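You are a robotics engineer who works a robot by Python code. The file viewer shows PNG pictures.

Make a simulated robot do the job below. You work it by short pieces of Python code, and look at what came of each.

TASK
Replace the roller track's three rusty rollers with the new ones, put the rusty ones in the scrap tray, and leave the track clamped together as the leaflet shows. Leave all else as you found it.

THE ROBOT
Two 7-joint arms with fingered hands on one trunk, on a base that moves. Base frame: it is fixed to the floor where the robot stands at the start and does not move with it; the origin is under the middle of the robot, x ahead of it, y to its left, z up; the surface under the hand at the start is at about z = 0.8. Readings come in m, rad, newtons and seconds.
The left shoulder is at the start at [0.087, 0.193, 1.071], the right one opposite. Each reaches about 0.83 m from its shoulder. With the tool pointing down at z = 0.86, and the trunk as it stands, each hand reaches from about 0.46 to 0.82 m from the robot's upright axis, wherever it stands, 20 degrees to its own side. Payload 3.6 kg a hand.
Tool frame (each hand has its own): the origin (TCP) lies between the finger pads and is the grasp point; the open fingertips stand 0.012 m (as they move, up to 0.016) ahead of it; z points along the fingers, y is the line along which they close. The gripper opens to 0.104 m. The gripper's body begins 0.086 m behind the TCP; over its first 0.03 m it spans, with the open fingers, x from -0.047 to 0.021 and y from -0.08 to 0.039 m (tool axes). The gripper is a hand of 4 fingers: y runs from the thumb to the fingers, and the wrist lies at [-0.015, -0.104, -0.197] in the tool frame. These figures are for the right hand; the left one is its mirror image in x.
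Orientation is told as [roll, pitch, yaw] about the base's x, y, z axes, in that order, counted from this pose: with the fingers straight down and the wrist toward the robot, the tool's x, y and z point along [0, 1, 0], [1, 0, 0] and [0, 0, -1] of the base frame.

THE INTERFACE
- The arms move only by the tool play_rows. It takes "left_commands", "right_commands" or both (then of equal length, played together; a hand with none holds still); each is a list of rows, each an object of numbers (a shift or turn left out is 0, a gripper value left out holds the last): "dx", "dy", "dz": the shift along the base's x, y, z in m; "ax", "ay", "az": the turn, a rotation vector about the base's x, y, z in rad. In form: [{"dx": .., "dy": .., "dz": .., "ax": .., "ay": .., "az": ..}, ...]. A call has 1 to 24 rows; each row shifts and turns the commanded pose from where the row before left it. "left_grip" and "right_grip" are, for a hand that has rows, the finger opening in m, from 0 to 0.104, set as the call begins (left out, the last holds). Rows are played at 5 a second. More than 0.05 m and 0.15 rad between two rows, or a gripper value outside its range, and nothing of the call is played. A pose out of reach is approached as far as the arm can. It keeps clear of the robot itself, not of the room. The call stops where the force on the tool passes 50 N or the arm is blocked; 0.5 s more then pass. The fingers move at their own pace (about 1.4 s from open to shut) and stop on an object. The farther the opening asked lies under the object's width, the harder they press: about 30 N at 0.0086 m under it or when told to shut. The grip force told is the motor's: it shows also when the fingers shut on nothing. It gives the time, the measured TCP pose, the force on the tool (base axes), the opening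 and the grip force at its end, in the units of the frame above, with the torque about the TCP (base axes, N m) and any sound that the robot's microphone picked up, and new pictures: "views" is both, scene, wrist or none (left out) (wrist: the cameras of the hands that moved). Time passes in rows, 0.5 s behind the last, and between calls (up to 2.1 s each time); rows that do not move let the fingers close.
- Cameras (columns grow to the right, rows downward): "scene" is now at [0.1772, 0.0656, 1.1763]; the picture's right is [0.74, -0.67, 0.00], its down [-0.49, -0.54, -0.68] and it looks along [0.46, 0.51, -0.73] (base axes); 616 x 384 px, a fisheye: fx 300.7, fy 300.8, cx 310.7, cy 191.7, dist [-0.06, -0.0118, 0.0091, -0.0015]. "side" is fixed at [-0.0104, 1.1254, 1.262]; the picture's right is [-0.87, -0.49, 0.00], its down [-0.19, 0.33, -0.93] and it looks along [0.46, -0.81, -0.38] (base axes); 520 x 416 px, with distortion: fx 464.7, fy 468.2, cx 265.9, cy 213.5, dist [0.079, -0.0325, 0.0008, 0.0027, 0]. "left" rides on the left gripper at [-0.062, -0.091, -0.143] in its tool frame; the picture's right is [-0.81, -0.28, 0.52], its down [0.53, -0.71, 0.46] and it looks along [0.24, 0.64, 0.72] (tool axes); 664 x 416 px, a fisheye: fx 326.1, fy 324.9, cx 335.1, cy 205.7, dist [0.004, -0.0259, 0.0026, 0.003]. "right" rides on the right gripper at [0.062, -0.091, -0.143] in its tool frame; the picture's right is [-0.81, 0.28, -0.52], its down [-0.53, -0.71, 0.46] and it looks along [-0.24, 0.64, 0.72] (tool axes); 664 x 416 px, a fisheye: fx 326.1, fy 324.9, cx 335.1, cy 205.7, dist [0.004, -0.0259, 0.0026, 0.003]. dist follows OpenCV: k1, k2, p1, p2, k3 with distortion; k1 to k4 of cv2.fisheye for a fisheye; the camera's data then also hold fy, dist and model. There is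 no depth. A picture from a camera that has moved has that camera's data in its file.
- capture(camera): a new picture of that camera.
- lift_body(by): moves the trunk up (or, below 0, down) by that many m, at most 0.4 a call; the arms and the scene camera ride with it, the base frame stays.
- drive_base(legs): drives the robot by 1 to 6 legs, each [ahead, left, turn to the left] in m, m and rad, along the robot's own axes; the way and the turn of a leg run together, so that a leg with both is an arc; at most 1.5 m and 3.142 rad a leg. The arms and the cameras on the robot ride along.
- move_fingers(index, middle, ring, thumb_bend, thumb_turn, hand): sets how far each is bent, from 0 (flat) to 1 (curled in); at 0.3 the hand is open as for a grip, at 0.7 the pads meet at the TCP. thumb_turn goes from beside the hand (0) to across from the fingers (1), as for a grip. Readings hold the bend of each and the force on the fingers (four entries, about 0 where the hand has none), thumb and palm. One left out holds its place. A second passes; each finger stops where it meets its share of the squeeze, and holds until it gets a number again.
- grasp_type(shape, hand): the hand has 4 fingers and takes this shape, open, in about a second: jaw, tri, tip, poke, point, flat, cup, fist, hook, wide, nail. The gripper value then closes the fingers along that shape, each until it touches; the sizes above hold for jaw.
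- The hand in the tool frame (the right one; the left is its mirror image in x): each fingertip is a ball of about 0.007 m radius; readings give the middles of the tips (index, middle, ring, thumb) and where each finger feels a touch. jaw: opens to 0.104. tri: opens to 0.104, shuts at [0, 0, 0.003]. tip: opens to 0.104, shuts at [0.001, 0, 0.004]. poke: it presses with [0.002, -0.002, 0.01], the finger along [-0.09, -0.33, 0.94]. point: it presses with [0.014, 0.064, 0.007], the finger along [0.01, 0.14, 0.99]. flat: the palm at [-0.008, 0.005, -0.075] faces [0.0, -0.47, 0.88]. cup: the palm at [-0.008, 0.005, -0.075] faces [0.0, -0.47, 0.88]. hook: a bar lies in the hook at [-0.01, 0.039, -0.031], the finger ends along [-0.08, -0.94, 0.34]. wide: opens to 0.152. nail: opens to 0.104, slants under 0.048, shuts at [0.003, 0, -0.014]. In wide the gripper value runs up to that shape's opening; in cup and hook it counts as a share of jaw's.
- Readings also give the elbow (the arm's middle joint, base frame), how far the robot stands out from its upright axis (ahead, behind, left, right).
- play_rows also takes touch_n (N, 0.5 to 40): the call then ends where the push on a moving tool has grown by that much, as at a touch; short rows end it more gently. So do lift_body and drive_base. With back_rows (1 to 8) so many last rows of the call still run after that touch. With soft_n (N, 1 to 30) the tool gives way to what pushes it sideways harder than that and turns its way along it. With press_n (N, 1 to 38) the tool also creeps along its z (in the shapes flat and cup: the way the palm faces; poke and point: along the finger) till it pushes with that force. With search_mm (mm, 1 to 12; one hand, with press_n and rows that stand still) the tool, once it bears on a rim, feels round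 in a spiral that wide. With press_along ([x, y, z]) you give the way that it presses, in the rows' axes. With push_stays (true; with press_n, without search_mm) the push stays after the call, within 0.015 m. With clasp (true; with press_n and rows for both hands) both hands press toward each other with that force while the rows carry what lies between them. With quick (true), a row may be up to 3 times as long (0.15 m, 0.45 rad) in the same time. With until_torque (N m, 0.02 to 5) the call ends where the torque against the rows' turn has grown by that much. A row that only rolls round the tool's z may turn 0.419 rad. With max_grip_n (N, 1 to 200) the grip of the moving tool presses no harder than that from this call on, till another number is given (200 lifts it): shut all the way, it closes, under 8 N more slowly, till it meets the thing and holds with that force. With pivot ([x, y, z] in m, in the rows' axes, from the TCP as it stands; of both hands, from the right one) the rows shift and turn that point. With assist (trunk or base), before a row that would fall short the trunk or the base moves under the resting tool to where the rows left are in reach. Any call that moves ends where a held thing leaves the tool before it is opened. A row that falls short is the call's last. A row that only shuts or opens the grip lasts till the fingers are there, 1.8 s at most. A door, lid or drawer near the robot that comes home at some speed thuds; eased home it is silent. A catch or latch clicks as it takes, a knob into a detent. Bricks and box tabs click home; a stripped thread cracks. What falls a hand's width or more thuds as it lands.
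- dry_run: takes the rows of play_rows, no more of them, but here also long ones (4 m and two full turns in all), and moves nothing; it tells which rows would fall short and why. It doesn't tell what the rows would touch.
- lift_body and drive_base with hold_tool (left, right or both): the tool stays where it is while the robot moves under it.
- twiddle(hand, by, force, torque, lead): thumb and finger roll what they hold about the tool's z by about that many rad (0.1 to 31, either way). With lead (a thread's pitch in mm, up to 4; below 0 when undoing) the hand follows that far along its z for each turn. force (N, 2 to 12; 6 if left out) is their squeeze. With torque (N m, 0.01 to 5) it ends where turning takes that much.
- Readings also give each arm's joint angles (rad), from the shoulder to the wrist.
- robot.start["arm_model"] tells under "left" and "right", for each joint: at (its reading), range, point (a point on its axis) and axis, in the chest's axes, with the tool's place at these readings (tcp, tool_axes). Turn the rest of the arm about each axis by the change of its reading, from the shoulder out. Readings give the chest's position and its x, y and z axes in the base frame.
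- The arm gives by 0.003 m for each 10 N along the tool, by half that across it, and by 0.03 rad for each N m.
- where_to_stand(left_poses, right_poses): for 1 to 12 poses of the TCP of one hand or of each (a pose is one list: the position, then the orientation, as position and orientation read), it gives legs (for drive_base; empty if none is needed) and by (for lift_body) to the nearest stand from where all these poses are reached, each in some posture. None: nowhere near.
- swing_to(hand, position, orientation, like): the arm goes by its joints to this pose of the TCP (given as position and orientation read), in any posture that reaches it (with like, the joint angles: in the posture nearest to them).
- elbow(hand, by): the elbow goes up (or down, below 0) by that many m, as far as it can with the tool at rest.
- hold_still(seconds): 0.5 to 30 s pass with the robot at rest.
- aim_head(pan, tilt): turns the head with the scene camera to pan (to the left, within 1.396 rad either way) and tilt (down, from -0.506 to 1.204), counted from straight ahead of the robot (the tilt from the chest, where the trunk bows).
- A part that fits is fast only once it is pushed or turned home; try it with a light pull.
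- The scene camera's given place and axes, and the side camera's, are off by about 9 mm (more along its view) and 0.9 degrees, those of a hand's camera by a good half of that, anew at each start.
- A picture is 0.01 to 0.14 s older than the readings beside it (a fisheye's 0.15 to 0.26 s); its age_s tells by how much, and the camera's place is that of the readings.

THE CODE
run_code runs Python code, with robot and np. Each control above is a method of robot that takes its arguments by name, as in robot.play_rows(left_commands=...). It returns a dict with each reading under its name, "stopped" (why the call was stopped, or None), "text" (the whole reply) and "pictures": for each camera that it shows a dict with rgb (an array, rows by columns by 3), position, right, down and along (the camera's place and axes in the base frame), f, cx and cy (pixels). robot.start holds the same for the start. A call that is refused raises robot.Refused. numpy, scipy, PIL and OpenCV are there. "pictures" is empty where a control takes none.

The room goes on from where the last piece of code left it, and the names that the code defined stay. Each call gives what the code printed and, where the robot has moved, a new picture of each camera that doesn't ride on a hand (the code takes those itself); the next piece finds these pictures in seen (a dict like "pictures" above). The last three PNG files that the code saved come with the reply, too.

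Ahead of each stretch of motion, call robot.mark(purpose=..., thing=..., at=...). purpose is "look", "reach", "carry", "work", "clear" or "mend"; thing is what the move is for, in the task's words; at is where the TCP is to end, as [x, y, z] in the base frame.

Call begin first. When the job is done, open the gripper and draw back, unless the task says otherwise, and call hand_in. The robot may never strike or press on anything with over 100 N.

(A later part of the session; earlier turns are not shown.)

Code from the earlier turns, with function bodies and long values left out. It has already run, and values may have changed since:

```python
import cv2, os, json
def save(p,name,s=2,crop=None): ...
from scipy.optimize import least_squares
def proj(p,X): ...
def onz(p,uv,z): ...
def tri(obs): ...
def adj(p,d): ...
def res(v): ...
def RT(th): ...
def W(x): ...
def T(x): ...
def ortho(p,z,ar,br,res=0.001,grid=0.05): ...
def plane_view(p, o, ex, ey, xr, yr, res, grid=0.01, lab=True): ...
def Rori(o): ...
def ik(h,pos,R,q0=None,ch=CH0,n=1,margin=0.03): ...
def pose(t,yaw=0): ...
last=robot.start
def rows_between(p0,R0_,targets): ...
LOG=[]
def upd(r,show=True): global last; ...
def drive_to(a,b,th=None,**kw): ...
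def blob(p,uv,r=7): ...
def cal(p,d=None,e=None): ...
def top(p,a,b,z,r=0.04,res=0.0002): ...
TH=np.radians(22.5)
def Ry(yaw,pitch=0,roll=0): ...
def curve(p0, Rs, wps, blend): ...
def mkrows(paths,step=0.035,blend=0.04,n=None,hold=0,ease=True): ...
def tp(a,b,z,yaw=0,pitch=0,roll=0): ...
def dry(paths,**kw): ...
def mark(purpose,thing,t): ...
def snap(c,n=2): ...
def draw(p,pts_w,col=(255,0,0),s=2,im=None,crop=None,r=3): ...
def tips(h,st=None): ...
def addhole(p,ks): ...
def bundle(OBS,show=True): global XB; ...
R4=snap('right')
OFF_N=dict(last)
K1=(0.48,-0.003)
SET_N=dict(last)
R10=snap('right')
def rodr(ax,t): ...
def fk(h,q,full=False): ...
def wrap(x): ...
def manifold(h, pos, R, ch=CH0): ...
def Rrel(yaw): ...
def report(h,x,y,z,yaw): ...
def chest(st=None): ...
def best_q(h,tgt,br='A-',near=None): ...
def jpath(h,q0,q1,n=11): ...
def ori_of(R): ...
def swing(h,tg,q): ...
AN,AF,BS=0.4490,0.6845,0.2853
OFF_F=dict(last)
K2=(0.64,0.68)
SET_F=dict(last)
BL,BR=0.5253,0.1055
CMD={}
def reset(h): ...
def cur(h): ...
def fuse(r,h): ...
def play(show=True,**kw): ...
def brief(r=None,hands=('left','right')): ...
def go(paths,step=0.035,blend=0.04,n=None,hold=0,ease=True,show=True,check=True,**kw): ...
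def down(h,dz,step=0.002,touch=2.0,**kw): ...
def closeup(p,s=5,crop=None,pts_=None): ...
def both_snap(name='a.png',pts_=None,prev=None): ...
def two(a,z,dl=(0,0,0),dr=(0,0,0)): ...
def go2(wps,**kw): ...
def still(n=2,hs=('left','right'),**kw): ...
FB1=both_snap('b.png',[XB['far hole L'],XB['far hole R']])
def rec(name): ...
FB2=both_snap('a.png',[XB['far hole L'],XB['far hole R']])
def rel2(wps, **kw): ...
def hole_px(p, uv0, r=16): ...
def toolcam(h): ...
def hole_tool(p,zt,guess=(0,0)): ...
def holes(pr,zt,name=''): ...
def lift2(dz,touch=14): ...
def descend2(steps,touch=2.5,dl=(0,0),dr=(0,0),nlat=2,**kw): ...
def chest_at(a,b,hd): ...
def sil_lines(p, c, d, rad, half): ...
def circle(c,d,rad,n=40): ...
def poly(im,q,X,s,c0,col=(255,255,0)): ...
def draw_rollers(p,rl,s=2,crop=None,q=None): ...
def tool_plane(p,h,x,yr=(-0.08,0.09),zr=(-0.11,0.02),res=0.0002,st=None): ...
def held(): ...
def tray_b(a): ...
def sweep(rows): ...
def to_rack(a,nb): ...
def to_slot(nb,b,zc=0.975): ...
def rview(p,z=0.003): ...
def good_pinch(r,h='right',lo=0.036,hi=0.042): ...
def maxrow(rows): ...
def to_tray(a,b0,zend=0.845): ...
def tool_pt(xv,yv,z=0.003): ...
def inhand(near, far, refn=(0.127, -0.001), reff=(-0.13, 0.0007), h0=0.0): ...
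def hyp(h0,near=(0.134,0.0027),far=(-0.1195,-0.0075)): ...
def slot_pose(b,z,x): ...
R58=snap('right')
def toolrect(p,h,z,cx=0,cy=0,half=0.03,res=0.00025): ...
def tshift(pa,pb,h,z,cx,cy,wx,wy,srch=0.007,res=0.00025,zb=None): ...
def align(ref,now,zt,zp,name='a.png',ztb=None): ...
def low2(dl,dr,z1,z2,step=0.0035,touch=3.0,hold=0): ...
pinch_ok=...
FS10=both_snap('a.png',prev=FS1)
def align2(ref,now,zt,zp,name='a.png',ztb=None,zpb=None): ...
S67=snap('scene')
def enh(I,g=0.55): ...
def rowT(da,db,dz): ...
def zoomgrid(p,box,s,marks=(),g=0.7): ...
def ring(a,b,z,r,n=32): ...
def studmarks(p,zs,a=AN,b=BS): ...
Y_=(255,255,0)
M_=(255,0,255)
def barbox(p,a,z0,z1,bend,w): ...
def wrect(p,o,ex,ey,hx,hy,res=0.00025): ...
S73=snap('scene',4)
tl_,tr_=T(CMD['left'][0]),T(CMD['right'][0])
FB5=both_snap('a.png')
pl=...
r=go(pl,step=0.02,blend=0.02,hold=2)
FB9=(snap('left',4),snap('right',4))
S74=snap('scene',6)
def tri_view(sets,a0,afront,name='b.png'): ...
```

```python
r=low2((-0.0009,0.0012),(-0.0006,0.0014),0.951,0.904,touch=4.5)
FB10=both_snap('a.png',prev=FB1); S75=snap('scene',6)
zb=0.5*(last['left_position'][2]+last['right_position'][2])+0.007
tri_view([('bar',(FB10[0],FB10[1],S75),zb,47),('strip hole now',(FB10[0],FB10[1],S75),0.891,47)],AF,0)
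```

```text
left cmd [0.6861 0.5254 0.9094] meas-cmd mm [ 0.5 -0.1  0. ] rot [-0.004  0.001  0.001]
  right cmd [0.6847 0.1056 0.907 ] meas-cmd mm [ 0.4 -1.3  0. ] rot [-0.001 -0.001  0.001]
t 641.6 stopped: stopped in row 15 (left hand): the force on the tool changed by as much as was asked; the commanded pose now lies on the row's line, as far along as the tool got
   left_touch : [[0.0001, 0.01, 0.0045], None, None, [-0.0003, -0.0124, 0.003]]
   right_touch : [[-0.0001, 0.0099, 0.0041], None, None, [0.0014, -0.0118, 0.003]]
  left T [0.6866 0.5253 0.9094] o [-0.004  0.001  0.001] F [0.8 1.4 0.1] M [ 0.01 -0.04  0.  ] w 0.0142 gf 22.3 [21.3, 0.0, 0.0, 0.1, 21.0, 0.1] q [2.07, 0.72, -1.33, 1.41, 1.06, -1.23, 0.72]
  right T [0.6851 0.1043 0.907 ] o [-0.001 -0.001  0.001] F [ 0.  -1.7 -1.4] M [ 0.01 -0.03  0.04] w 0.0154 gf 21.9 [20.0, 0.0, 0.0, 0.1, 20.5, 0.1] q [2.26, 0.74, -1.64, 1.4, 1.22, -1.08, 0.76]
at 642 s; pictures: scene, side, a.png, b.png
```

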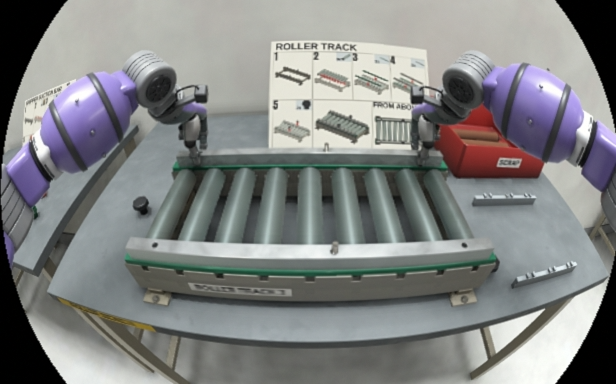

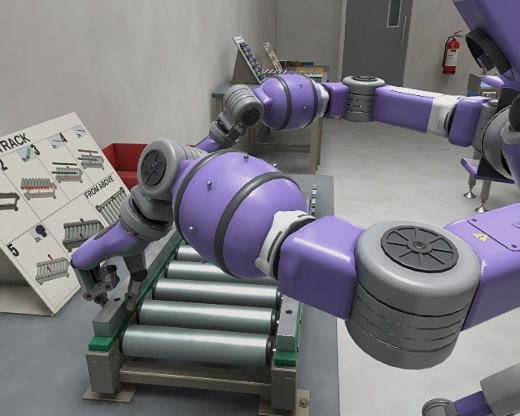

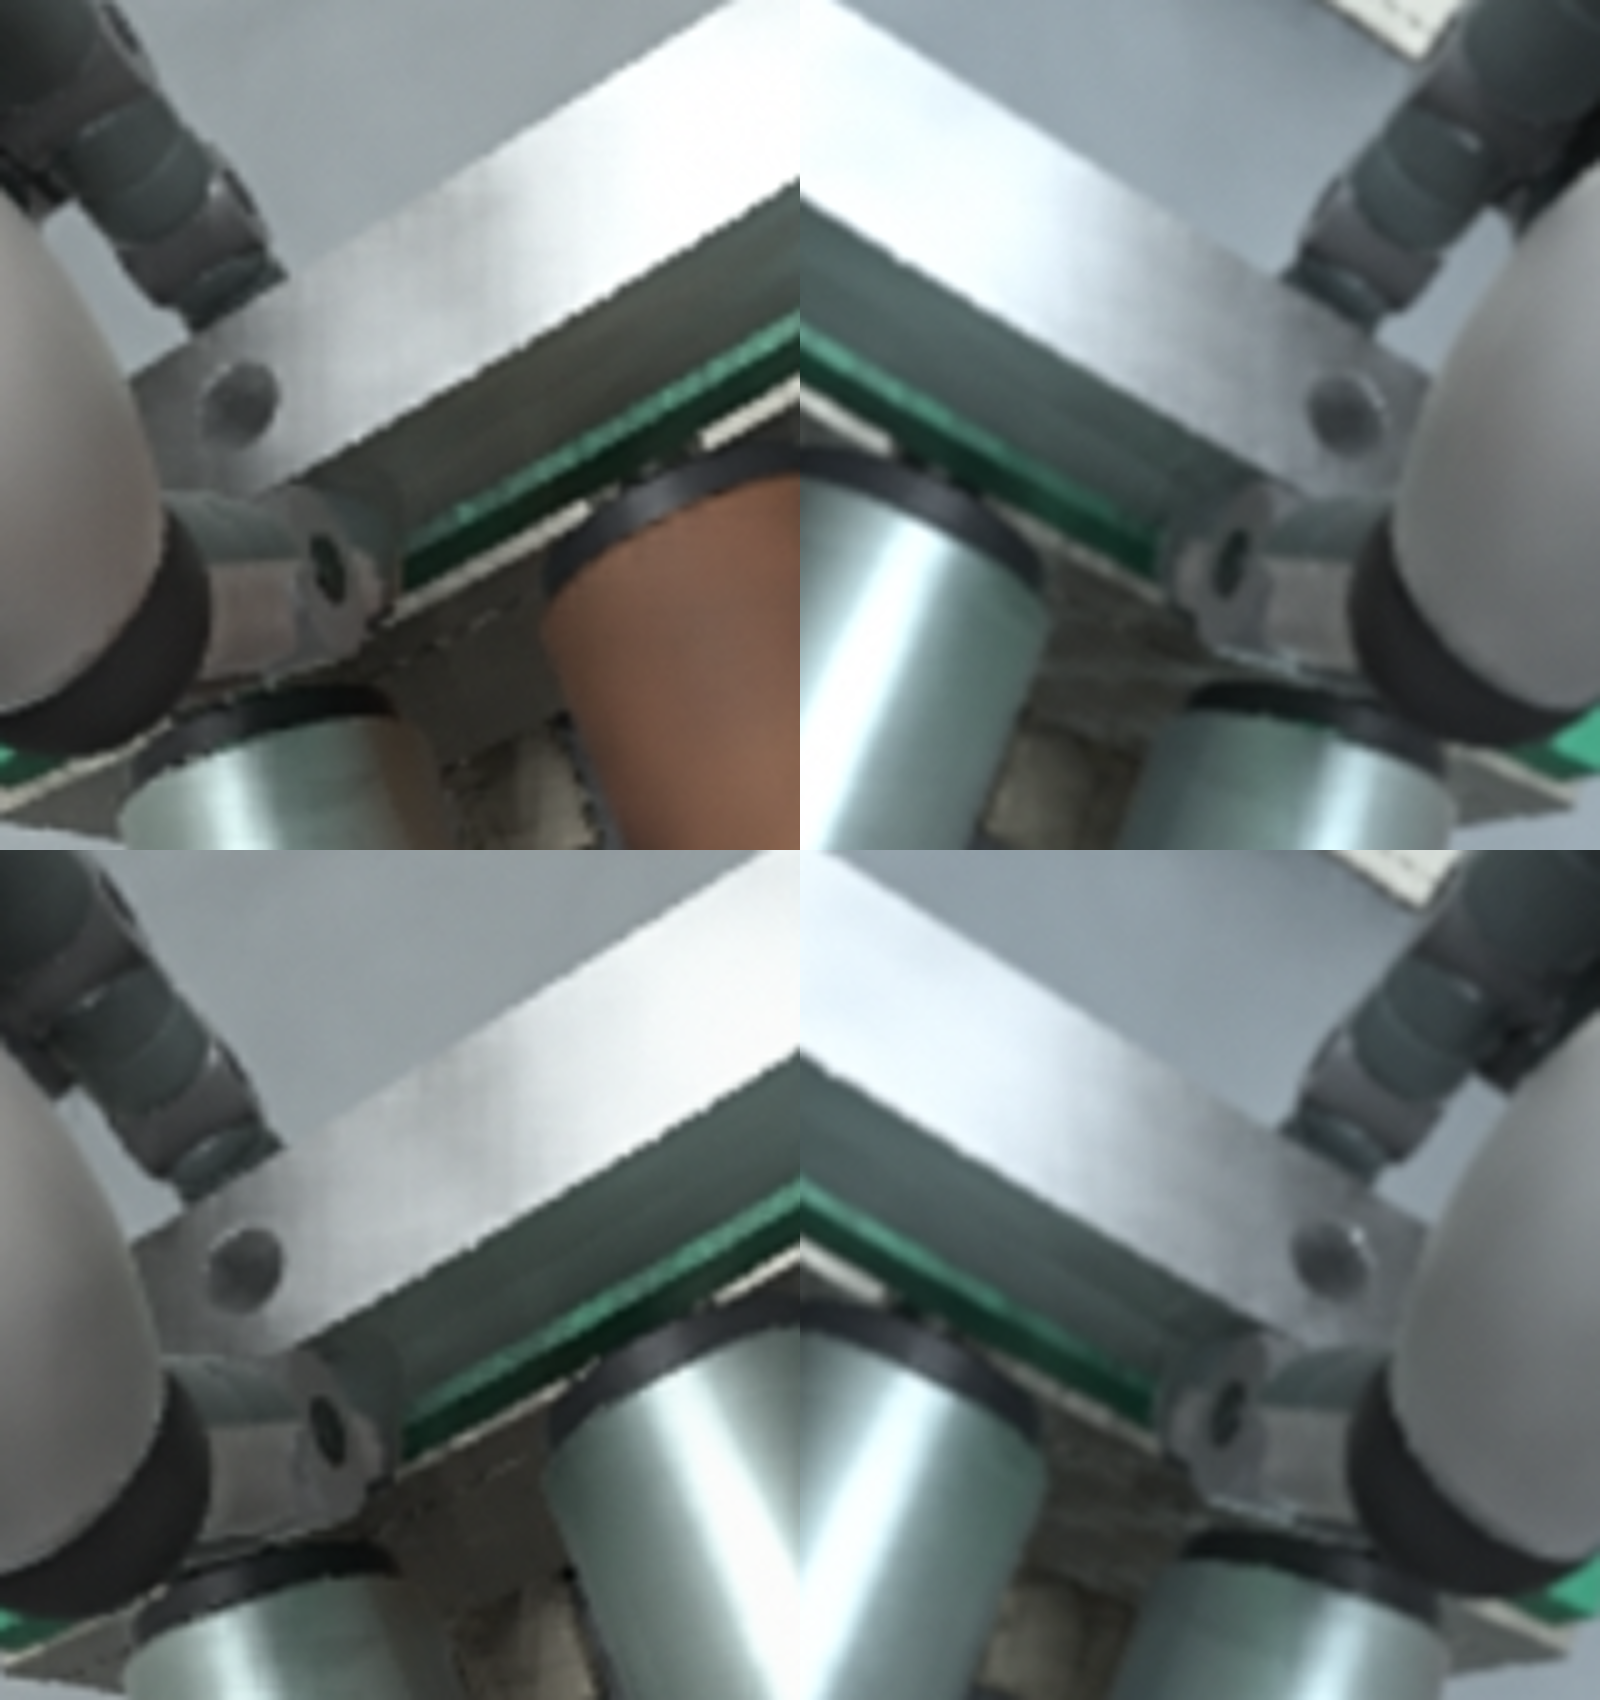

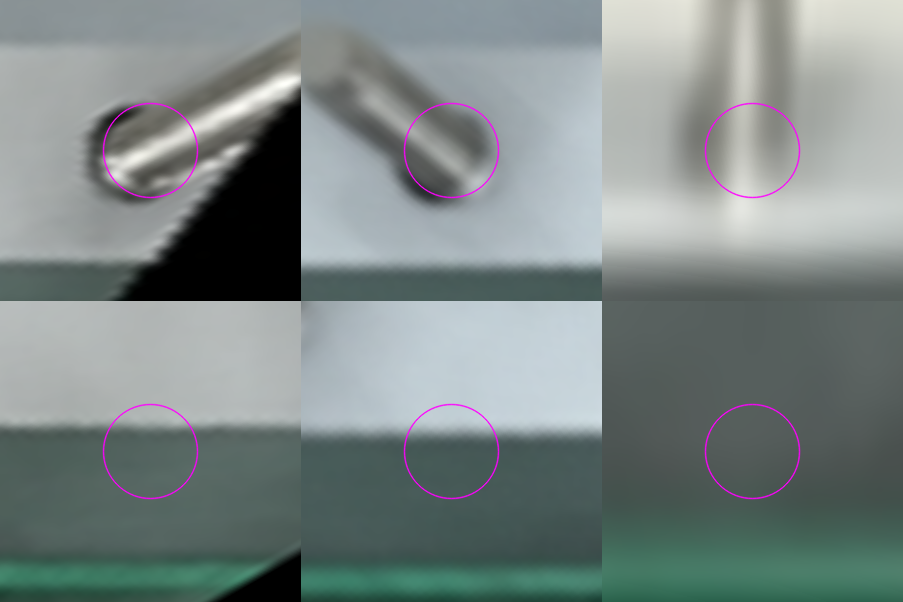

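```python
for nm in ('R3','R4','R5','R6','R7','R8','R9','R10','R11','L12','L13','L14','L15','L16','L17','L18'):
    p=globals()[nm]; s=p.get('state'); h='right' if nm[0]=='R' else 'left'
    if s: print(nm,s['clock'],s[h+'_shape'],T(np.array(s[h+'_position'])).round(4),np.round(np.array(s[h+'_orientation'])-[0,0,TH],3),s[h+'_gripper_width'],s[h+'_grip_force'],np.round(s[h+'_joint angles'],2),s.get(h+'_touch'),T(np.array(s['robot x, y, heading'][:2]+[0])).round(3), s.get(h+" joints allow a turn about the tool's z of"))
print(len(LOG),type(LOG[0]))
for e in LOG:
    t=e['text'] if isinstance(e,dict) and 'text' in e else str(e)
    if 'stroke' in t or 'rolled' in t or 'twiddle' in t:
        print('---',[l[:330] for l in t.split('\n') if any(k in l for k in ('clock','stroke','rolled','twiddle','stopped','turned','sound'))])
print(OFF_N,OFF_F,SET_N,SET_F,K1,K2)
```

```text
-0.0559], [0.0005, -0.0352, 0.0034]], 'right_joint angles': [2.286, 1.417, -1.449, 2.089, -1.834, 1.272, -2.443], 'right_elbow': [0.3167, -0.0571, 1.0897], 'trunk travel left (down, up)': [-0.31, 0.226], 'robot x, y, heading': [-0.0216, 0.3435, 0.392], 'stands out': [0.612, 0.283, 0.26, 0.563], 'chest position': [0.0408, 0.3674, 1.0896], 'chest axes': [[0.7674, 0.3185, -0.5564], [-0.3833, 0.9236, 0.0], [0.5139, 0.2133, 0.8309]], 'head pan, tilt': [0.0, 0.679], 'fingers rolled': -9.425, 'strokes': 4, 'pictures': {}} {'stopped': "stopped in row 9 (right hand): the force on the tool changed by as much as was asked; the commanded pose now lies on the row's line, as far along as the tool got", 'text': "clock: 142.1\nleft_position: [0.0729, 0.794, 1.0291]\nleft_orientation: [0.001, -0.001, 0.384]\nleft_force: [0.2, 0.6, 0.6]\nleft_wrist_torque: [0.0, -0.01, 0.02]\nleft_gripper_width: 0.1034\nleft_grip_force: 0.2\nleft_shape: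 jaw\nleft_bend: [0.3, 0.3, 0.3, 0.3, 0.97]\nleft_finger forces: [0.0, 0.0, 0.0, 0.0, 0.0, 0.1]\nleft_fingertips: [[-0.0063, 0.0583, 0.0024], [0.0119, 0.0587, 0.0038], [0.0278, 0.0598, -0.0001], [0.0005, -0.058, 0.0019]]\nleft_joint angles: [0.37, 1.314, 1.04, 2.25, 1.538, -1.792, 0.464]\nleft_elbow: [-0.2278, 0.799, 1.019]\nright_position: [0.4433, 0.1813, 0.8284]\nright_orientation: [0.004, 0.002, 0.49]\nright_force: [0.1, 0.0, 1.5]\nright_wrist_torque: [-0.02, 0.0, -0.02]\nright_gripper_width: 0.0326\nright_grip_force: 8.1\nright_shape: tip\nright_bend: [0.58, 1.0, 1.0, 0.56, 1.0]\nright_finger forces: [7.8, 0.0, 0.1, 0.0, 8.0, 0.1]\nright_fingertips: [[0.0001, 0.0224, 0.0037], [-0.0096, -0.0016, -0.0588], [-0.0247, -0.0035, -0.066], [0.0004, -0.0263, 0.0029]]\nright_touch: [[0.0004, 0.0181, 0.0043], -, -, [-0.0003, -0.0209, 0.0032]]\nright_joint angles: [2.19, 1.508, -1.766, 2.162, -2.077, 0.902, -2.416]\nright_elbow: [0.191, -0.116, 1.0698]\nright joints allow a turn about the tool's z of: [5.76, -0.175]\ntrunk travel left (down, up): [-0.303, 0.233]\nrobot x, y, heading: [-0.1236, 0.3014, 0.383]\nstands out: [0.525, 0.284, 0.568, 0.568]\nchest position: [-0.058, 0.3268, 1.0845]\nchest axes: [[0.7679, 0.3104, -0.5604], [-0.3748, 0.9271, 0.0], [0.5195, 0.2101, 0.8283]]\nhead pan, tilt: [0.0, 0.679]\nstopped in row 9 (right hand): the force on the tool changed by as much as was asked; the commanded pose now lies on the row's line, as far along as the tool got", 'clock': 142.1, 'left_position': [0.0729, 0.794, 1.0291], 'left_orientation': [0.001, -0.001, 0.384], 'left_force': [0.2, 0.6, 0.6], 'left_wrist_torque': [0.0, -0.01, 0.02], 'left_gripper_width': 0.1034, 'left_grip_force': 0.2, 'left_shape': 'jaw', 'left_bend': [0.3, 0.3, 0.3, 0.3, 0.97], 'left_finger forces':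 [0.0, 0.0, 0.0, 0.0, 0.0, 0.1], 'left_fingertips': [[-0.0063, 0.0583, 0.0024], [0.0119, 0.0587, 0.0038], [0.0278, 0.0598, -0.0001], [0.0005, -0.058, 0.0019]], 'left_joint angles': [0.37, 1.314, 1.04, 2.25, 1.538, -1.792, 0.464], 'left_elbow': [-0.2278, 0.799, 1.019], 'right_position': [0.4433, 0.1813, 0.8284], 'right_orientation': [0.004, 0.002, 0.49], 'right_force': [0.1, 0.0, 1.5], 'right_wrist_torque': [-0.02, 0.0, -0.02], 'right_gripper_width': 0.0326, 'right_grip_force': 8.1, 'right_shape': 'tip', 'right_bend': [0.58, 1.0, 1.0, 0.56, 1.0], 'right_finger forces': [7.8, 0.0, 0.1, 0.0, 8.0, 0.1], 'right_fingertips': [[0.0001, 0.0224, 0.0037], [-0.0096, -0.0016, -0.0588], [-0.0247, -0.0035, -0.066], [0.0004, -0.0263, 0.0029]], 'right_touch': [[0.0004, 0.0181, 0.0043], None, None, [-0.0003, -0.0209, 0.0032]], 'right_joint angles': [2.19, 1.508, -1.766, 2.162, -2.077, 0.902, -2.416], 'right_elbow': [0.191, -0.116, 1.0698], "right joints allow a turn about the tool's z of": [5.76, -0.175], 'trunk travel left (down, up)': [-0.303, 0.233], 'robot x, y, heading': [-0.1236, 0.3014, 0.383], 'stands out': [0.525, 0.284, 0.568, 0.568], 'chest position': [-0.058, 0.3268, 1.0845], 'chest axes': [[0.7679, 0.3104, -0.5604], [-0.3748, 0.9271, 0.0], [0.5195, 0.2101, 0.8283]], 'head pan, tilt': [0.0, 0.679], 'stopped in row 9 (right hand)': "the force on the tool changed by as much as was asked; the commanded pose now lies on the row's line, as far along as the tool got", 'pictures': {}} {'stopped': "stopped in row 7 (left hand): the force on the tool changed by as much as was asked; the commanded pose now lies on the row's line, as far along as the tool got", 'text': "clock: 353.5\nleft_position: [0.3305, 0.8711, 0.8283]\nleft_orientation: [-0.001, -0.001, 0.398]\nleft_force: [-0.6, 0.1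, 1.4]\nleft_wrist_torque: [0.03, -0.02, 0.0]\nleft_gripper_width: 0.031\nleft_grip_force: 10.1\nleft_shape: tip\nleft_bend: [0.58, 1.0, 1.0, 0.56, 1.0]\nleft_finger forces: [10.0, 0.0, 0.1, 0.0, 10.2, 0.1]\nleft_fingertips: [[0.0005, 0.022, 0.0036], [0.0078, -0.0028, -0.0573], [0.0246, -0.0043, -0.0659], [0.0003, -0.0267, 0.0029]]\nleft_touch: [[-0.0004, 0.0178, 0.0053], -, -, [0.0, -0.0209, 0.0029]]\nleft_joint angles: [2.272, 1.391, -1.873, 1.946, 1.086, -0.866, 0.757]\nleft_elbow: [-0.056, 0.8643, 1.0809]\nright_position: [0.5646, 0.2321, 0.9578]\nright_orientation: [-0.003, 0.003, 0.402]\nright_force: [0.0, -0.5, -0.7]\nright_wrist_torque: [0.0, -0.02, -0.01]\nright_gripper_width: 0.0539\nright_grip_force: 0.0\nright_shape: tip\nright_bend: [0.49, 0.93, 0.95, 0.49, 1.0]\nright_finger forces: [0.0, 0.1, 0.0, 0.0, 0.0, 0.0]\nright_fingertips: [[-0.0007, 0.0332, 0.0041], [-0.0091, -0.0038, -0.0467], [-0.0256, -0.0067, -0.0559], [0.0005, -0.0352, 0.0034]]\nright_joint angles: [2.276, 1.417, -1.442, 2.089, -1.838, 1.271, -2.443]\nright_elbow: [0.3167, -0.0571, 1.0897]\nleft joints allow a turn about the tool's z of: [3.142, -2.618]\ntrunk travel left (down, up): [-0.31, 0.226]\nrobot x, y, heading: [-0.0216, 0.3435, 0.392]\nstands out: [0.575, 0.282, 0.561, 0.563]\nchest position: [0.0417, 0.3672, 1.0915]\nchest axes: [[0.768, 0.3187, -0.5556], [-0.3833, 0.9236, 0.0], [0.5132, 0.2129, 0.8315]]\nhead pan, tilt: [0.0, 0.679]\nstopped in row 7 (left hand): the force on the tool changed by as much as was asked; the commanded pose now lies on the row's line, as far along as the tool got", 'clock': 353.5, 'left_position': [0.3305, 0.8711, 0.8283], 'left_orientation': [-0.001, -0.001, 0.398], 'left_force': [-0.6, 0.1, 1.4], 'left_wrist_torque': [0.03, -0.02, 0.0], 'left_gripper_width':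 0.031, 'left_grip_force': 10.1, 'left_shape': 'tip', 'left_bend': [0.58, 1.0, 1.0, 0.56, 1.0], 'left_finger forces': [10.0, 0.0, 0.1, 0.0, 10.2, 0.1], 'left_fingertips': [[0.0005, 0.022, 0.0036], [0.0078, -0.0028, -0.0573], [0.0246, -0.0043, -0.0659], [0.0003, -0.0267, 0.0029]], 'left_touch': [[-0.0004, 0.0178, 0.0053], None, None, [0.0, -0.0209, 0.0029]], 'left_joint angles': [2.272, 1.391, -1.873, 1.946, 1.086, -0.866, 0.757], 'left_elbow': [-0.056, 0.8643, 1.0809], 'right_position': [0.5646, 0.2321, 0.9578], 'right_orientation': [-0.003, 0.003, 0.402], 'right_force': [0.0, -0.5, -0.7], 'right_wrist_torque': [0.0, -0.02, -0.01], 'right_gripper_width': 0.0539, 'right_grip_force': 0.0, 'right_shape': 'tip', 'right_bend': [0.49, 0.93, 0.95, 0.49, 1.0], 'right_finger forces': [0.0, 0.1, 0.0, 0.0, 0.0, 0.0], 'right_fingertips': [[-0.0007, 0.0332, 0.0041], [-0.0091, -0.0038, -0.0467], [-0.0256, -0.0067, -0.0559], [0.0005, -0.0352, 0.0034]], 'right_joint angles': [2.276, 1.417, -1.442, 2.089, -1.838, 1.271, -2.443], 'right_elbow': [0.3167, -0.0571, 1.0897], "left joints allow a turn about the tool's z of": [3.142, -2.618], 'trunk travel left (down, up)': [-0.31, 0.226], 'robot x, y, heading': [-0.0216, 0.3435, 0.392], 'stands out': [0.575, 0.282, 0.561, 0.563], 'chest position': [0.0417, 0.3672, 1.0915], 'chest axes': [[0.768, 0.3187, -0.5556], [-0.3833, 0.9236, 0.0], [0.5132, 0.2129, 0.8315]], 'head pan, tilt': [0.0, 0.679], 'stopped in row 7 (left hand)': "the force on the tool changed by as much as was asked; the commanded pose now lies on the row's line, as far along as the tool got", 'pictures': {}} (0.48, -0.003) (0.64, 0.68)
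at 642 s; pictures: none, as the robot has not moved
```

```python
for nm in ('R3','R4','R5','R6','R7','R8','R9','R10','R11','L12','L13','L14','L15','L16','L17','L18'):
    p=globals()[nm]; s=p.get('state'); h='right' if nm[0]=='R' else 'left'
    if s: print(nm,s['clock'],s[h+'_shape'],T(np.array(s[h+'_position'])).round(4),np.round(np.array(s[h+'_orientation'])-[0,0,TH],3),s[h+'_gripper_width'],s[h+'_grip_force'],np.round(s[h+'_joint angles'],2),s.get(h+" joints allow a turn about the tool's z of"))
for e in LOG:
    t=e['text'] if isinstance(e,dict) and 'text' in e else str(e)
    if 'stroke' in t:
        print('---',[l[:260] for l in t.split('\n') if any(k in l for k in ('clock','stroke','rolled','twiddle','stopped','turned','sound','_position','wrist_torque','_force:'))])
print(K1,K2)
```

```text
R3 9.6 tip [0.4494 0.2846 0.9716] [-0.002 -0.001  0.502] 0.0569 0.1 [ 2.29  0.74 -1.34  2.27 -1.85  1.42 -2.1 ] None
R4 10.9 tip [0.4473 0.2846 0.9428] [-0.002 -0.001  0.502] 0.0569 0.0 [ 2.23  0.74 -1.38  2.3  -1.94  1.4  -2.07] [5.411, -0.524]
R5 44.7 tip [0.4486 0.2828 0.9459] [-0.003 -0.005  0.5  ] 0.0439 0.1 [ 2.49  0.76 -1.65  2.3  -1.88  1.21 -2.  ] None
R6 116.8 tip [0.4486 0.2845 0.9517] [-0.02  -0.002  0.67 ] 0.0424 0.1 [ 2.48  0.79 -1.62  2.27 -1.8   1.14 -2.24] None
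R7 134.6 tip [0.4516 0.284  0.9547] [-0.006 -0.007  0.674] 0.0349 7.5 [ 2.47  0.8  -1.61  2.26 -1.78  1.13 -2.26] None
R8 139.4 tip [ 0.4785 -0.0036  0.846 ] [0.004 0.002 0.097] 0.0288 29.6 [ 2.23  1.52 -1.73  2.17 -2.01  0.96 -2.45] [5.76, -0.175]
R9 142.1 tip [ 0.4789 -0.0021  0.8284] [0.004 0.002 0.097] 0.0326 8.1 [ 2.19  1.51 -1.77  2.16 -2.08  0.9  -2.42] [5.76, -0.175]
R10 143.8 tip [ 0.4789 -0.0021  0.8281] [0.004 0.002 0.097] 0.054 0.0 [ 2.19  1.51 -1.77  2.16 -2.08  0.9  -2.42] [5.76, -0.175]
R11 145.8 tip [ 0.5009 -0.0052  0.96  ] [ 0.001 -0.002  0.001] 0.0539 0.0 [ 2.37  1.42 -1.5   2.09 -1.82  1.28 -2.44] [4.538, -0.349]
L12 152.6 tip [0.6837 0.2861 0.9712] [ 0.002  0.003 -0.505] 0.0545 0.0 [ 2.21  0.2  -1.29  1.08  1.23 -1.24  0.39] None
L13 221.1 tip [0.6866 0.284  0.9444] [-0.003  0.001  0.371] 0.0466 0.0 [ 2.08 -0.05 -1.12  0.97  0.6  -1.68  1.19] None
L14 300.6 tip [0.685  0.2848 0.9523] [-0.001 -0.005  1.254] 0.0441 0.1 [ 2.39 -0.16 -1.71  1.    1.38 -2.01  2.29] None
L15 346.4 tip [0.6863 0.2857 0.9556] [0.008 0.002 1.162] 0.0312 7.6 [ 2.38 -0.12 -1.66  1.07  1.33 -2.01  2.23] None
L16 353.5 tip [0.6387 0.6783 0.8283] [-0.001 -0.001  0.005] 0.031 10.1 [ 2.27  1.39 -1.87  1.95  1.09 -0.87  0.76] [3.142, -2.618]
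L17 354.9 tip [0.6387 0.6783 0.828 ] [-0.001 -0.001  0.005] 0.05 0.0 [ 2.27  1.39 -1.87  1.95  1.09 -0.87  0.76] [3.142, -2.618]
L18 358.1 tip [0.684  0.5269 0.9508] [ 0.    -0.002 -0.002] 0.05 0.0 [ 2.45  0.97 -1.71  1.92  1.22 -1.24  1.02] [2.443, -2.618]
--- ['clock: 44.7', 'left_position: [0.073, 0.794, 1.0291]', 'left_force: [-0.3, 0.7, -0.1]', 'left_wrist_torque: [-0.01, 0.02, 0.01]', 'left_grip_force: 0.1', 'right_position: [0.3062, 0.4329, 0.9459]', 'right_force: [0.6, 0.0, -0.1]', 'right_wrist_torque: [0.0, -0.01, 0.05]', 'right_grip_force: 0.1', 'fingers rolled: -6.283', 'strokes: 3']
--- ['clock: 116.8', 'left_position: [0.073, 0.794, 1.0291]', 'left_force: [-0.2, -0.1, -0.5]', 'left_wrist_torque: [-0.02, 0.0, 0.02]', 'left_grip_force: 0.1', 'right_position: [0.3056, 0.4345, 0.9517]', 'right_force: [-0.9, 0.9, -0.8]', 'right_wrist_torque: [0.01, -0.03, -0.01]', 'right_grip_force: 0.1', 'fingers rolled: -15.882', 'strokes: 6']
--- ['clock: 134.6', 'left_position: [0.073, 0.794, 1.0291]', 'left_force: [0.2, -0.4, 0.4]', 'left_wrist_torque: [0.03, 0.02, -0.01]', 'left_grip_force: 0.1', 'right_position: [0.3085, 0.4352, 0.9547]', 'right_force: [0.3, 0.2, -0.4]', 'right_wrist_torque: [-0.01, 0.0, -0.02]', 'right_grip_force: 7.5', 'fingers rolled: -3.142', 'strokes: 2', 'stopped: it has come off its thread and is still held']
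--- ['clock: 221.1', 'left_position: [0.5257, 0.5251, 0.9444]', 'left_force: [-0.3, -0.3, 0.2]', 'left_wrist_torque: [-0.03, 0.04, 0.02]', 'left_grip_force: 0.0', 'right_position: [0.465, 0.1868, 0.96]', 'right_force: [0.8, -0.2, 0.2]', 'right_wrist_torque: [0.02, -0.05, 0.01]', 'right_grip_force: 0.0', 'fingers rolled: -7.156', 'strokes: 7']
--- ['clock: 300.6', 'left_position: [0.5239, 0.5253, 0.9523]', 'left_force: [-0.4, -0.3, -0.6]', 'left_wrist_torque: [0.01, -0.01, -0.01]', 'left_grip_force: 0.1', 'right_position: [0.5646, 0.2327, 0.962]', 'right_force: [-0.1, 0.2, 0.2]', 'right_wrist_torque: [-0.01, -0.03, -0.01]', 'right_grip_force: 0.0', 'fingers rolled: -16.581', 'strokes: 6']
--- ['clock: 346.4', 'left_position: [0.5247, 0.5266, 0.9556]', 'left_force: [-0.4, 0.3, 0.4]', 'left_wrist_torque: [0.0, 0.0, -0.01]', 'left_grip_force: 7.6', 'right_position: [0.5646, 0.2322, 0.9577]', 'right_force: [-0.4, -0.7, 0.0]', 'right_wrist_torque: [-0.01, -0.02, 0.04]', 'right_grip_force: 0.0', 'fingers rolled: -9.425', 'strokes: 4', 'stopped: it has come off its thread and is still held']
(0.48, -0.003) (0.64, 0.68)
at 642 s; pictures: none, as the robot has not moved
```

```python
mark('clear','far bar',[AF,BR,0.955])
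r=still(2,left_grip=0.052,right_grip=0.052)
mark('reach','near knob',[0.4789,-0.0021,0.8284])
tl_,tr_=T(CMD['left'][0]),T(CMD['right'][0])
pl={'left':[tp(tl_[0],tl_[1],0.955,0),tp(0.53,0.675,0.965,0)],
    'right':[tp(tr_[0],tr_[1],0.955,0),tp(0.4789,-0.0021,0.945,0.1),tp(0.4789,-0.0021,0.855,0.1)]}
r=go(pl,step=0.028,blend=0.035,hold=2)
R76=snap('right',3)
def knobview(p,h,z,half=0.03,rad=0.018):
    I=np.ascontiguousarray(enh(toolrect(p,h,z,0,0,half=half,res=0.000125),0.6)[::-1,::-1]); n=I.shape[0]//2
    for k in range(-6,7):
        x=int(n+k*40); col=(255,0,0) if k==0 else (255,255,0)
        J=I.copy(); cv2.line(J,(x,0),(x,2*n),col,1); cv2.line(J,(0,x),(2*n,x),col,1); I=cv2.addWeighted(I,0.65,J,0.35,0)
    cv2.circle(I,(n,n),int(rad/0.000125),(255,0,255),1,cv2.LINE_AA)
    return I   # up = +tool y, left = +tool x, grid 5 mm
save(np.hstack([knobview(R10,'right',-0.002),knobview(R76,'right',0.025),knobview(R4,'right',-0.002)]),'a.png',1)
save(R76,'b.png',1.5)
```

```text
left cmd [0.686  0.5255 0.9093] meas-cmd mm [-0.7  0.5 -0.6] rot [-0.004  0.001  0.001]
  right cmd [0.6848 0.1053 0.907 ] meas-cmd mm [ 0.3 -1.3 -0.1] rot [-0.001 -0.001  0.001]
t 643.4 stopped: None
  left T [0.6854 0.5259 0.9088] o [-0.004  0.001  0.001] F [ 0.   0.7 -0.2] M [-0.    0.02  0.  ] w 0.0516 gf 0.0 [0.1, 0.1, 0.1, 0.1, 0.0, 0.0] q [2.07, 0.72, -1.33, 1.41, 1.06, -1.23, 0.72]
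  right T [0.685  0.1043 0.9069] o [-0.001 -0.001  0.001] F [ 0.1 -0.5 -0. ] M [-0.01  0.04 -0.01] w 0.0506 gf 0.1 [0.0, 0.1, 0.0, 0.0, 0.1, 0.0] q [2.26, 0.74, -1.64, 1.4, 1.22, -1.08, 0.76]
  left cmd [0.5298 0.675  0.9647] meas-cmd mm [-0.8  0.1 -1.5] rot [-0.004  0.001  0.001]
  right cmd [ 0.479  -0.0024  0.8551] meas-cmd mm [ 0.4 -1.3  0.5] rot [-0.003 -0.001 -0.002]
t 647.5 stopped: None
  left T [0.5292 0.6751 0.9635] o [-0.004  0.001  0.001] F [-0.4  0.1 -0.1] M [-0.01 -0.05  0.04] w 0.0516 gf 0.1 [0.1, 0.1, 0.0, 0.0, 0.1, 0.0] q [2.03, 1.38, -1.16, 1.92, 1.31, -1.29, 0.56]
  right T [ 0.4793 -0.0034  0.8555] o [-0.003 -0.001  0.098] F [ 0.4  0.3 -0.4] M [ 0.02 -0.01  0.  ] w 0.0506 gf 0.1 [0.1, 0.0, 0.0, 0.1, 0.0, 0.0] q [2.11, 1.5, -1.62, 2.17, 1.1, -0.96, 0.71]
at 648 s; pictures: scene, side, a.png, b.png
```

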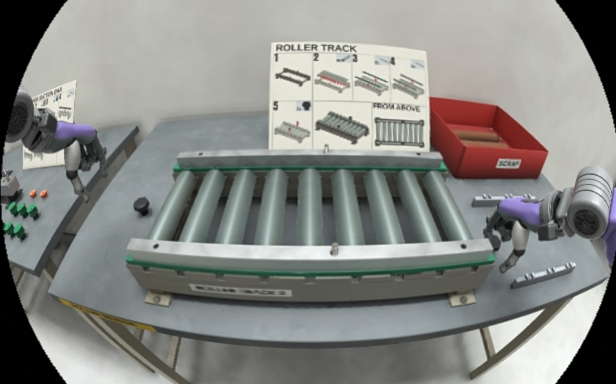

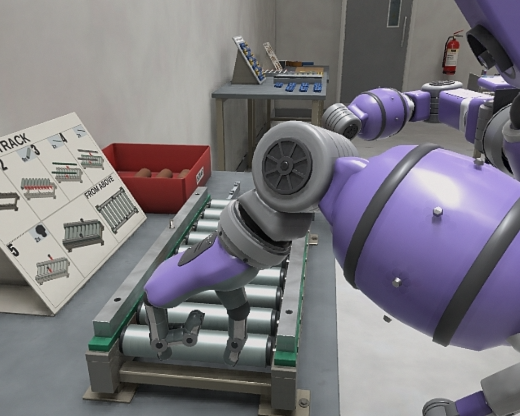

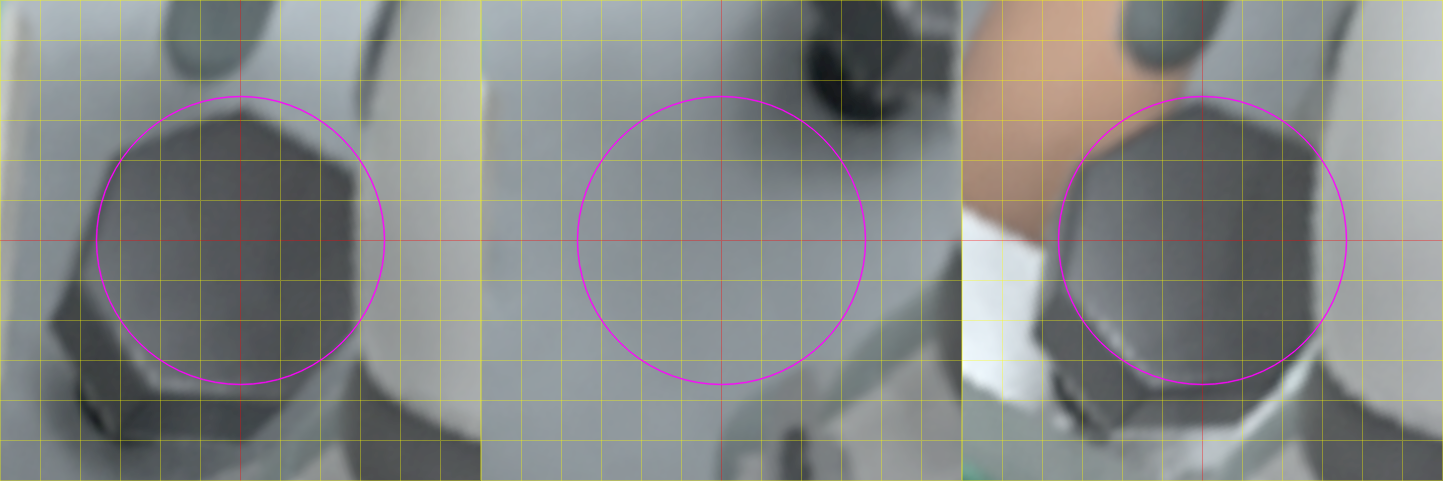

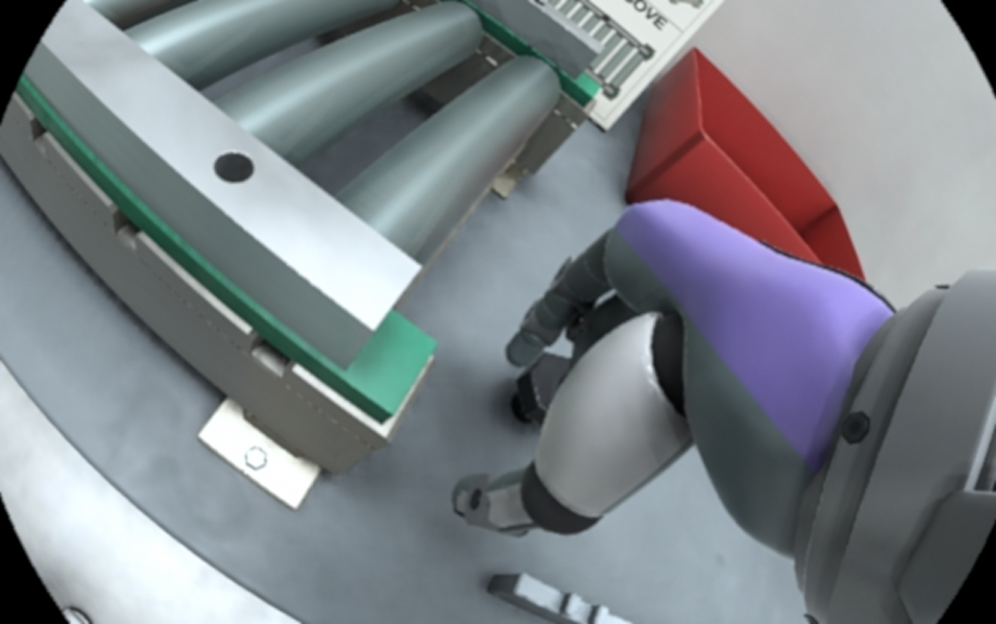

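```python
S76=snap('scene',6)
save(np.hstack([zoomgrid(S75,(460,215,560,295),7),zoomgrid(S76,(460,215,560,295),7)]),'a.png',1)
save(zoomgrid(R76,(320,215,420,305),9,g=0.5),'b.png',1)
print(last['text'][-600:])
for nm,p,uv in (('R58',R58,(401/1.5,228/1.5)),):
    print(nm,T(onz(cal(p),np.array(uv),0.83)).round(4))
print(T(onz(cal(S75),np.array([496,261]),0.825)).round(4))
```

```text
0.0038, -0.0472], [-0.0251, -0.007, -0.0568], [-0.0004, -0.0341, 0.0036]]
right_joint angles: [2.112, 1.501, -1.625, 2.171, 1.103, -0.963, 0.71]
right_elbow: [0.1886, -0.1171, 1.079]
left joints allow a turn about the tool's z of: [2.094, -2.793]
right joints allow a turn about the tool's z of: [2.269, -3.491]
trunk travel left (down, up): [-0.308, 0.228]
robot x, y, heading: [-0.1209, 0.299, 0.382]
stands out: [0.58, 0.282, 0.561, 0.568]
chest position: [-0.0585, 0.322, 1.092]
chest axes: [[0.771, 0.3132, -0.5545], [-0.3763, 0.9265, 0.0], [0.5137, 0.2087, 0.8322]]
head pan, tilt: [0.0, 0.679]
R58 [ 0.4763 -0.0091  0.83  ]
[ 0.479  -0.0164  0.825 ]
at 648 s; pictures: a.png, b.png
```

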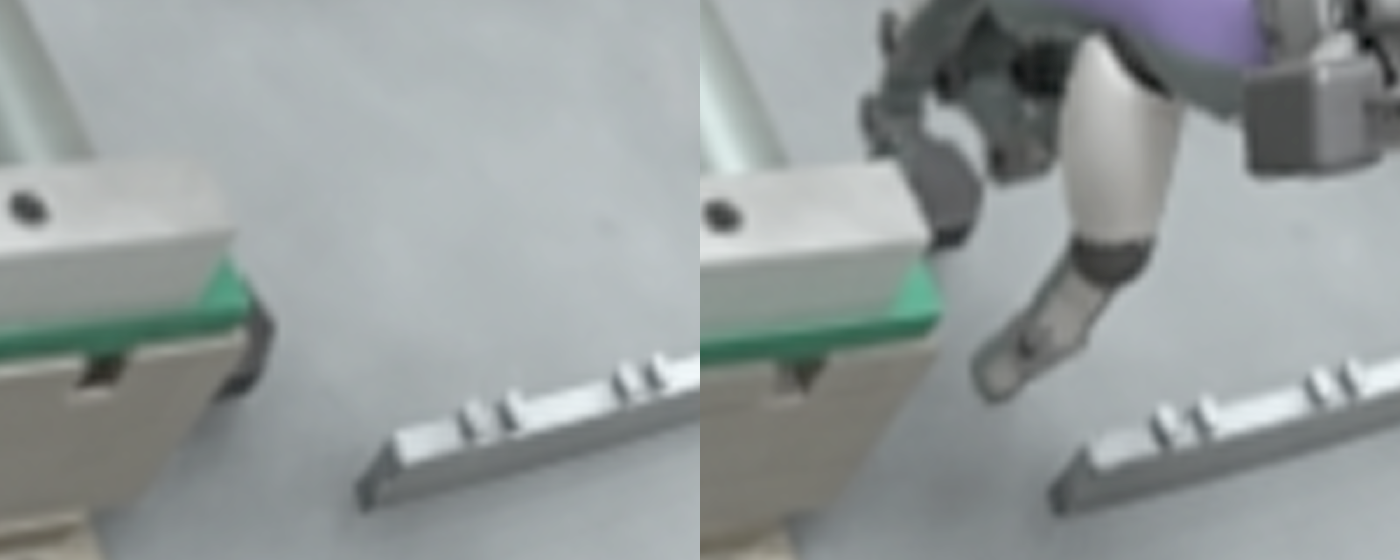

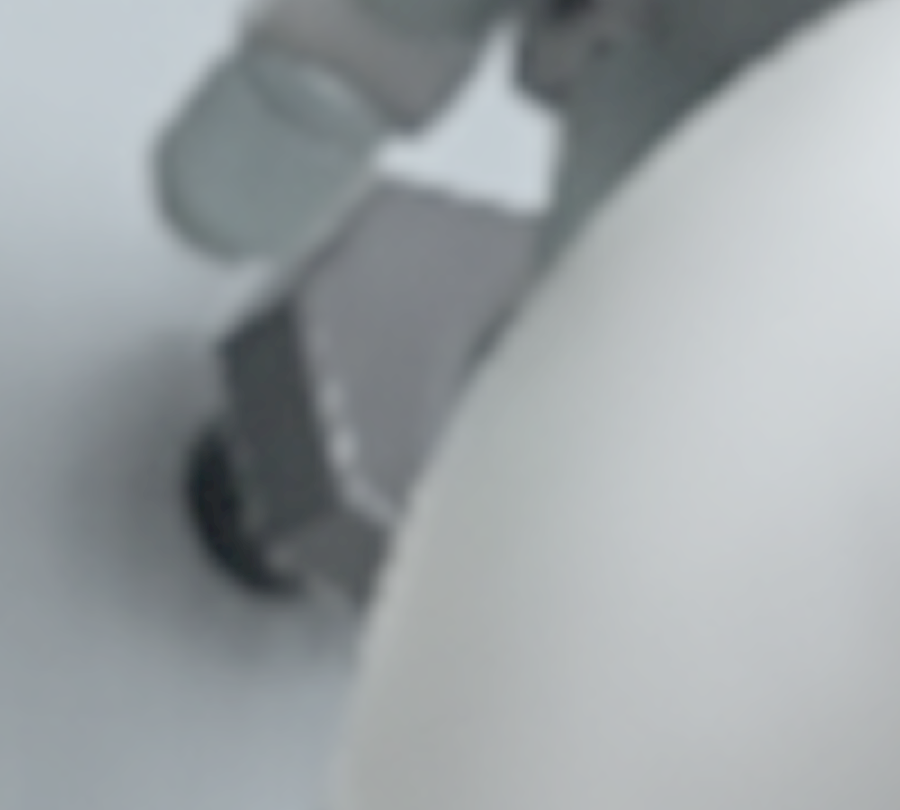

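```python
def hept(a,b,z,ph,r=0.018):
    t=ph+np.arange(8)*2*np.pi/7; return np.array([W([a+r*np.cos(x),b+r*np.sin(x),z]) for x in t])
def knobmarks(p,a,b,ztop,ph):
    c=cal(p); return [(proj(c,hept(a,b,ztop,ph)),Y_),(proj(c,hept(a,b,ztop-0.01,ph)),(0,255,255)),(proj(c,ring(a,b,ztop-0.03,0.009)),M_)]
vt=[(378,180),(297,292),(338,500)]
for z in (0.83,):
    P_=np.array([T(onz(cal(R76),np.array([320+x/9,215+y/9]),z)) for x,y in vt]); print(P_.round(4))
    print(np.linalg.norm(np.diff(P_,axis=0),axis=1))
def fitk(P_,order):
    def f(x):
        return np.concatenate([[x[0]+0.018*np.cos(x[2]+k*2*np.pi/7)-p[0],x[1]+0.018*np.sin(x[2]+k*2*np.pi/7)-p[1]] for k,p in zip(order,P_)])*1e3
    best=min((least_squares(f,[P_[:,0].mean(),P_[:,1].mean(),ph]) for ph in np.arange(0,6.28,0.5)),key=lambda s:s.cost)
    return best.x,best.cost
x,c_=fitk(P_,[0,1,2]); print(x,c_)
save(np.hstack([zoomgrid(R76,(320,215,420,305),7,knobmarks(R76,x[0],x[1],0.83,x[2]),g=0.5),zoomgrid(S76,(470,220,520,265),14,knobmarks(S76,x[0],x[1],0.83,x[2]))]),'a.png',1)
save(np.hstack([zoomgrid(R10,(290,215,390,325),7,knobmarks(R10,0.4775,-0.001,0.83,0.1),g=0.5),zoomgrid(R58,(220,100,320,210),7,knobmarks(R58,0.4775,-0.001,0.83,0.1),g=0.5)]),'b.png',1)
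```

```text
[[ 0.5364 -0.0164  0.83  ]
 [ 0.5219 -0.0137  0.83  ]
 [ 0.5079 -0.0237  0.83  ]]
[0.0147 0.0172]
[ 0.5253 -0.0311  0.913 ] 1.08432630033958
at 648 s; pictures: a.png, b.png
```

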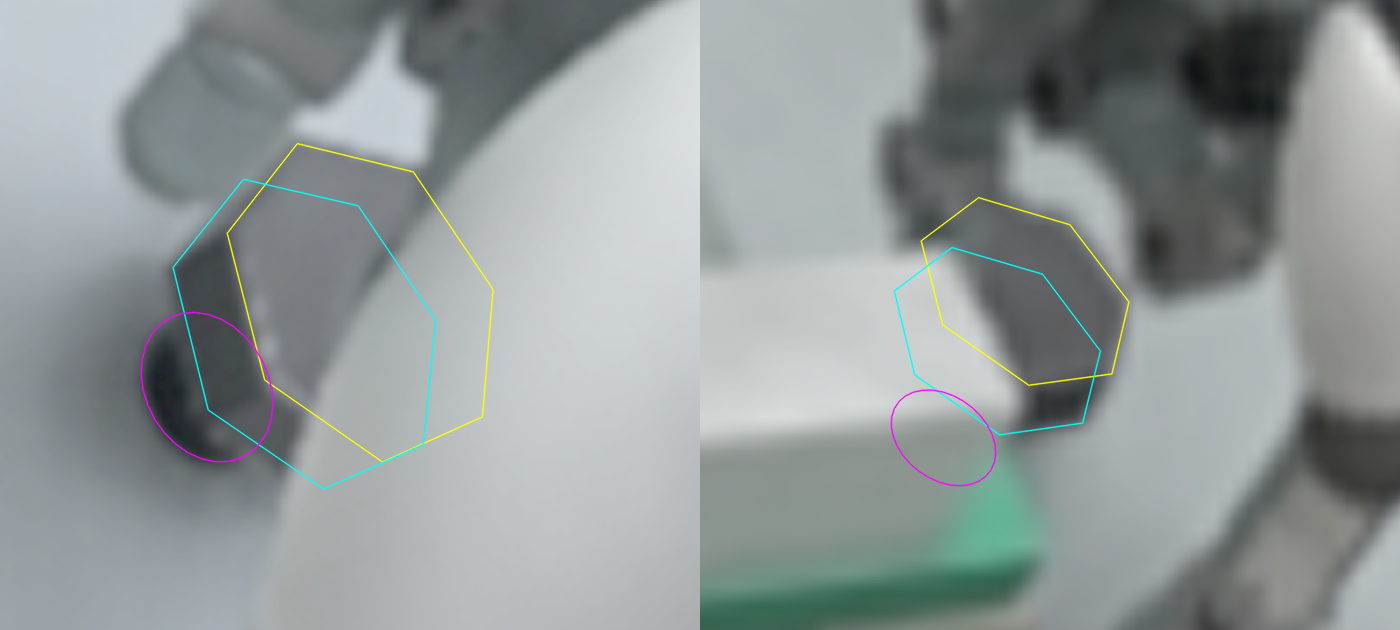

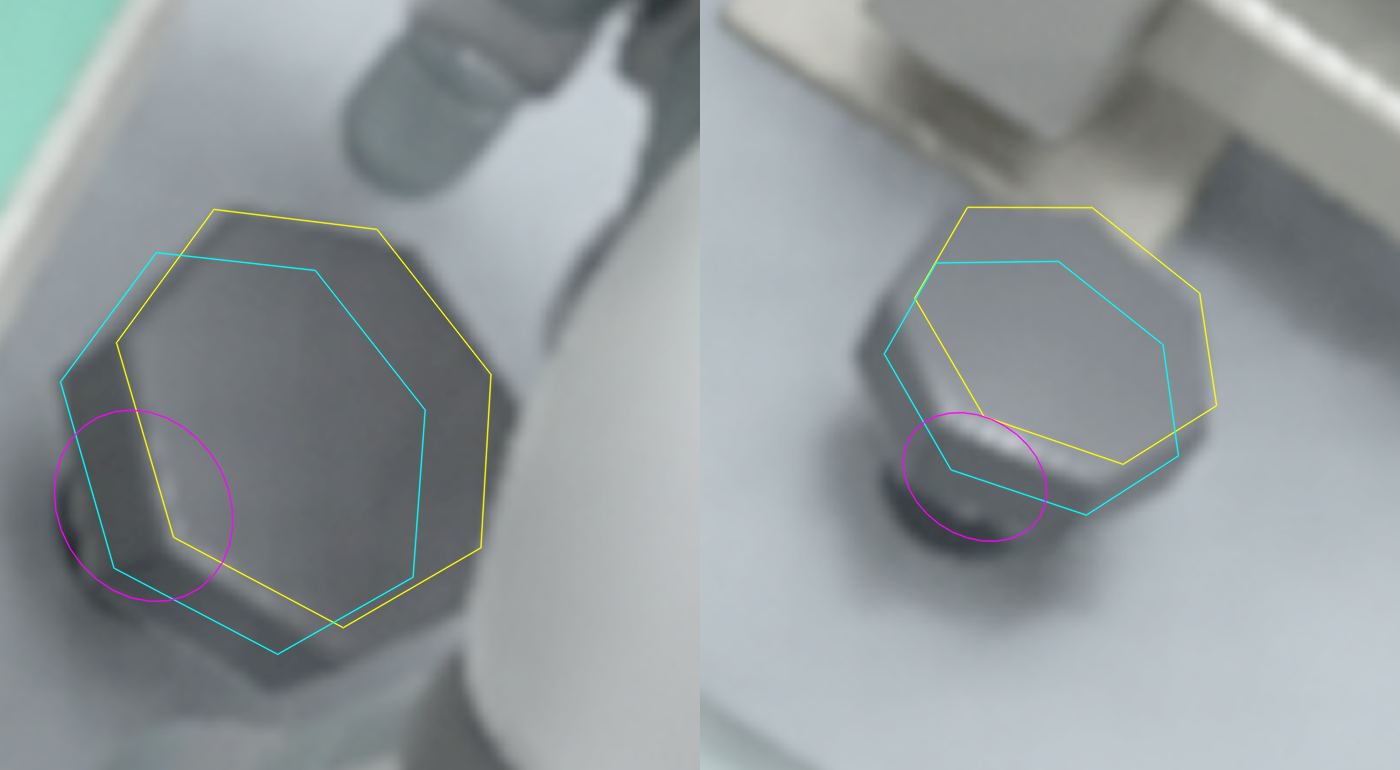

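```python
mark('reach','near knob',[0.5253,-0.0311,0.8284])
r=go({'right':[tp(0.5253,-0.0311,0.852,0.24)]},step=0.016,hold=2)
R77=snap('right',3); S77=snap('scene',4)
save(np.hstack([knobview(R10,'right',-0.002),knobview(R77,'right',0.022)]),'a.png',1.4)
save(zoomgrid(R77,(270,215,390,335),7,knobmarks(R77,0.5253,-0.0311,0.83,0.913),g=0.5),'b.png',1)
```

```text
right cmd [ 0.5252 -0.0309  0.8519] meas-cmd mm [-0.5  1.1 -0.4] rot [-0.    -0.002  0.   ]
t 649.4 stopped: None
  right T [ 0.5248 -0.03    0.8516] o [-0.001 -0.002  0.24 ] F [-0.2 -0.5 -0.3] M [0.02 0.02 0.03] w 0.0506 gf 0.2 [0.0, 0.0, 0.0, 0.0, 0.0, 0.0] q [2.09, 1.42, -1.6, 1.9, 1.34, -0.86, 0.32]
at 649 s; pictures: scene, side, a.png, b.png
```

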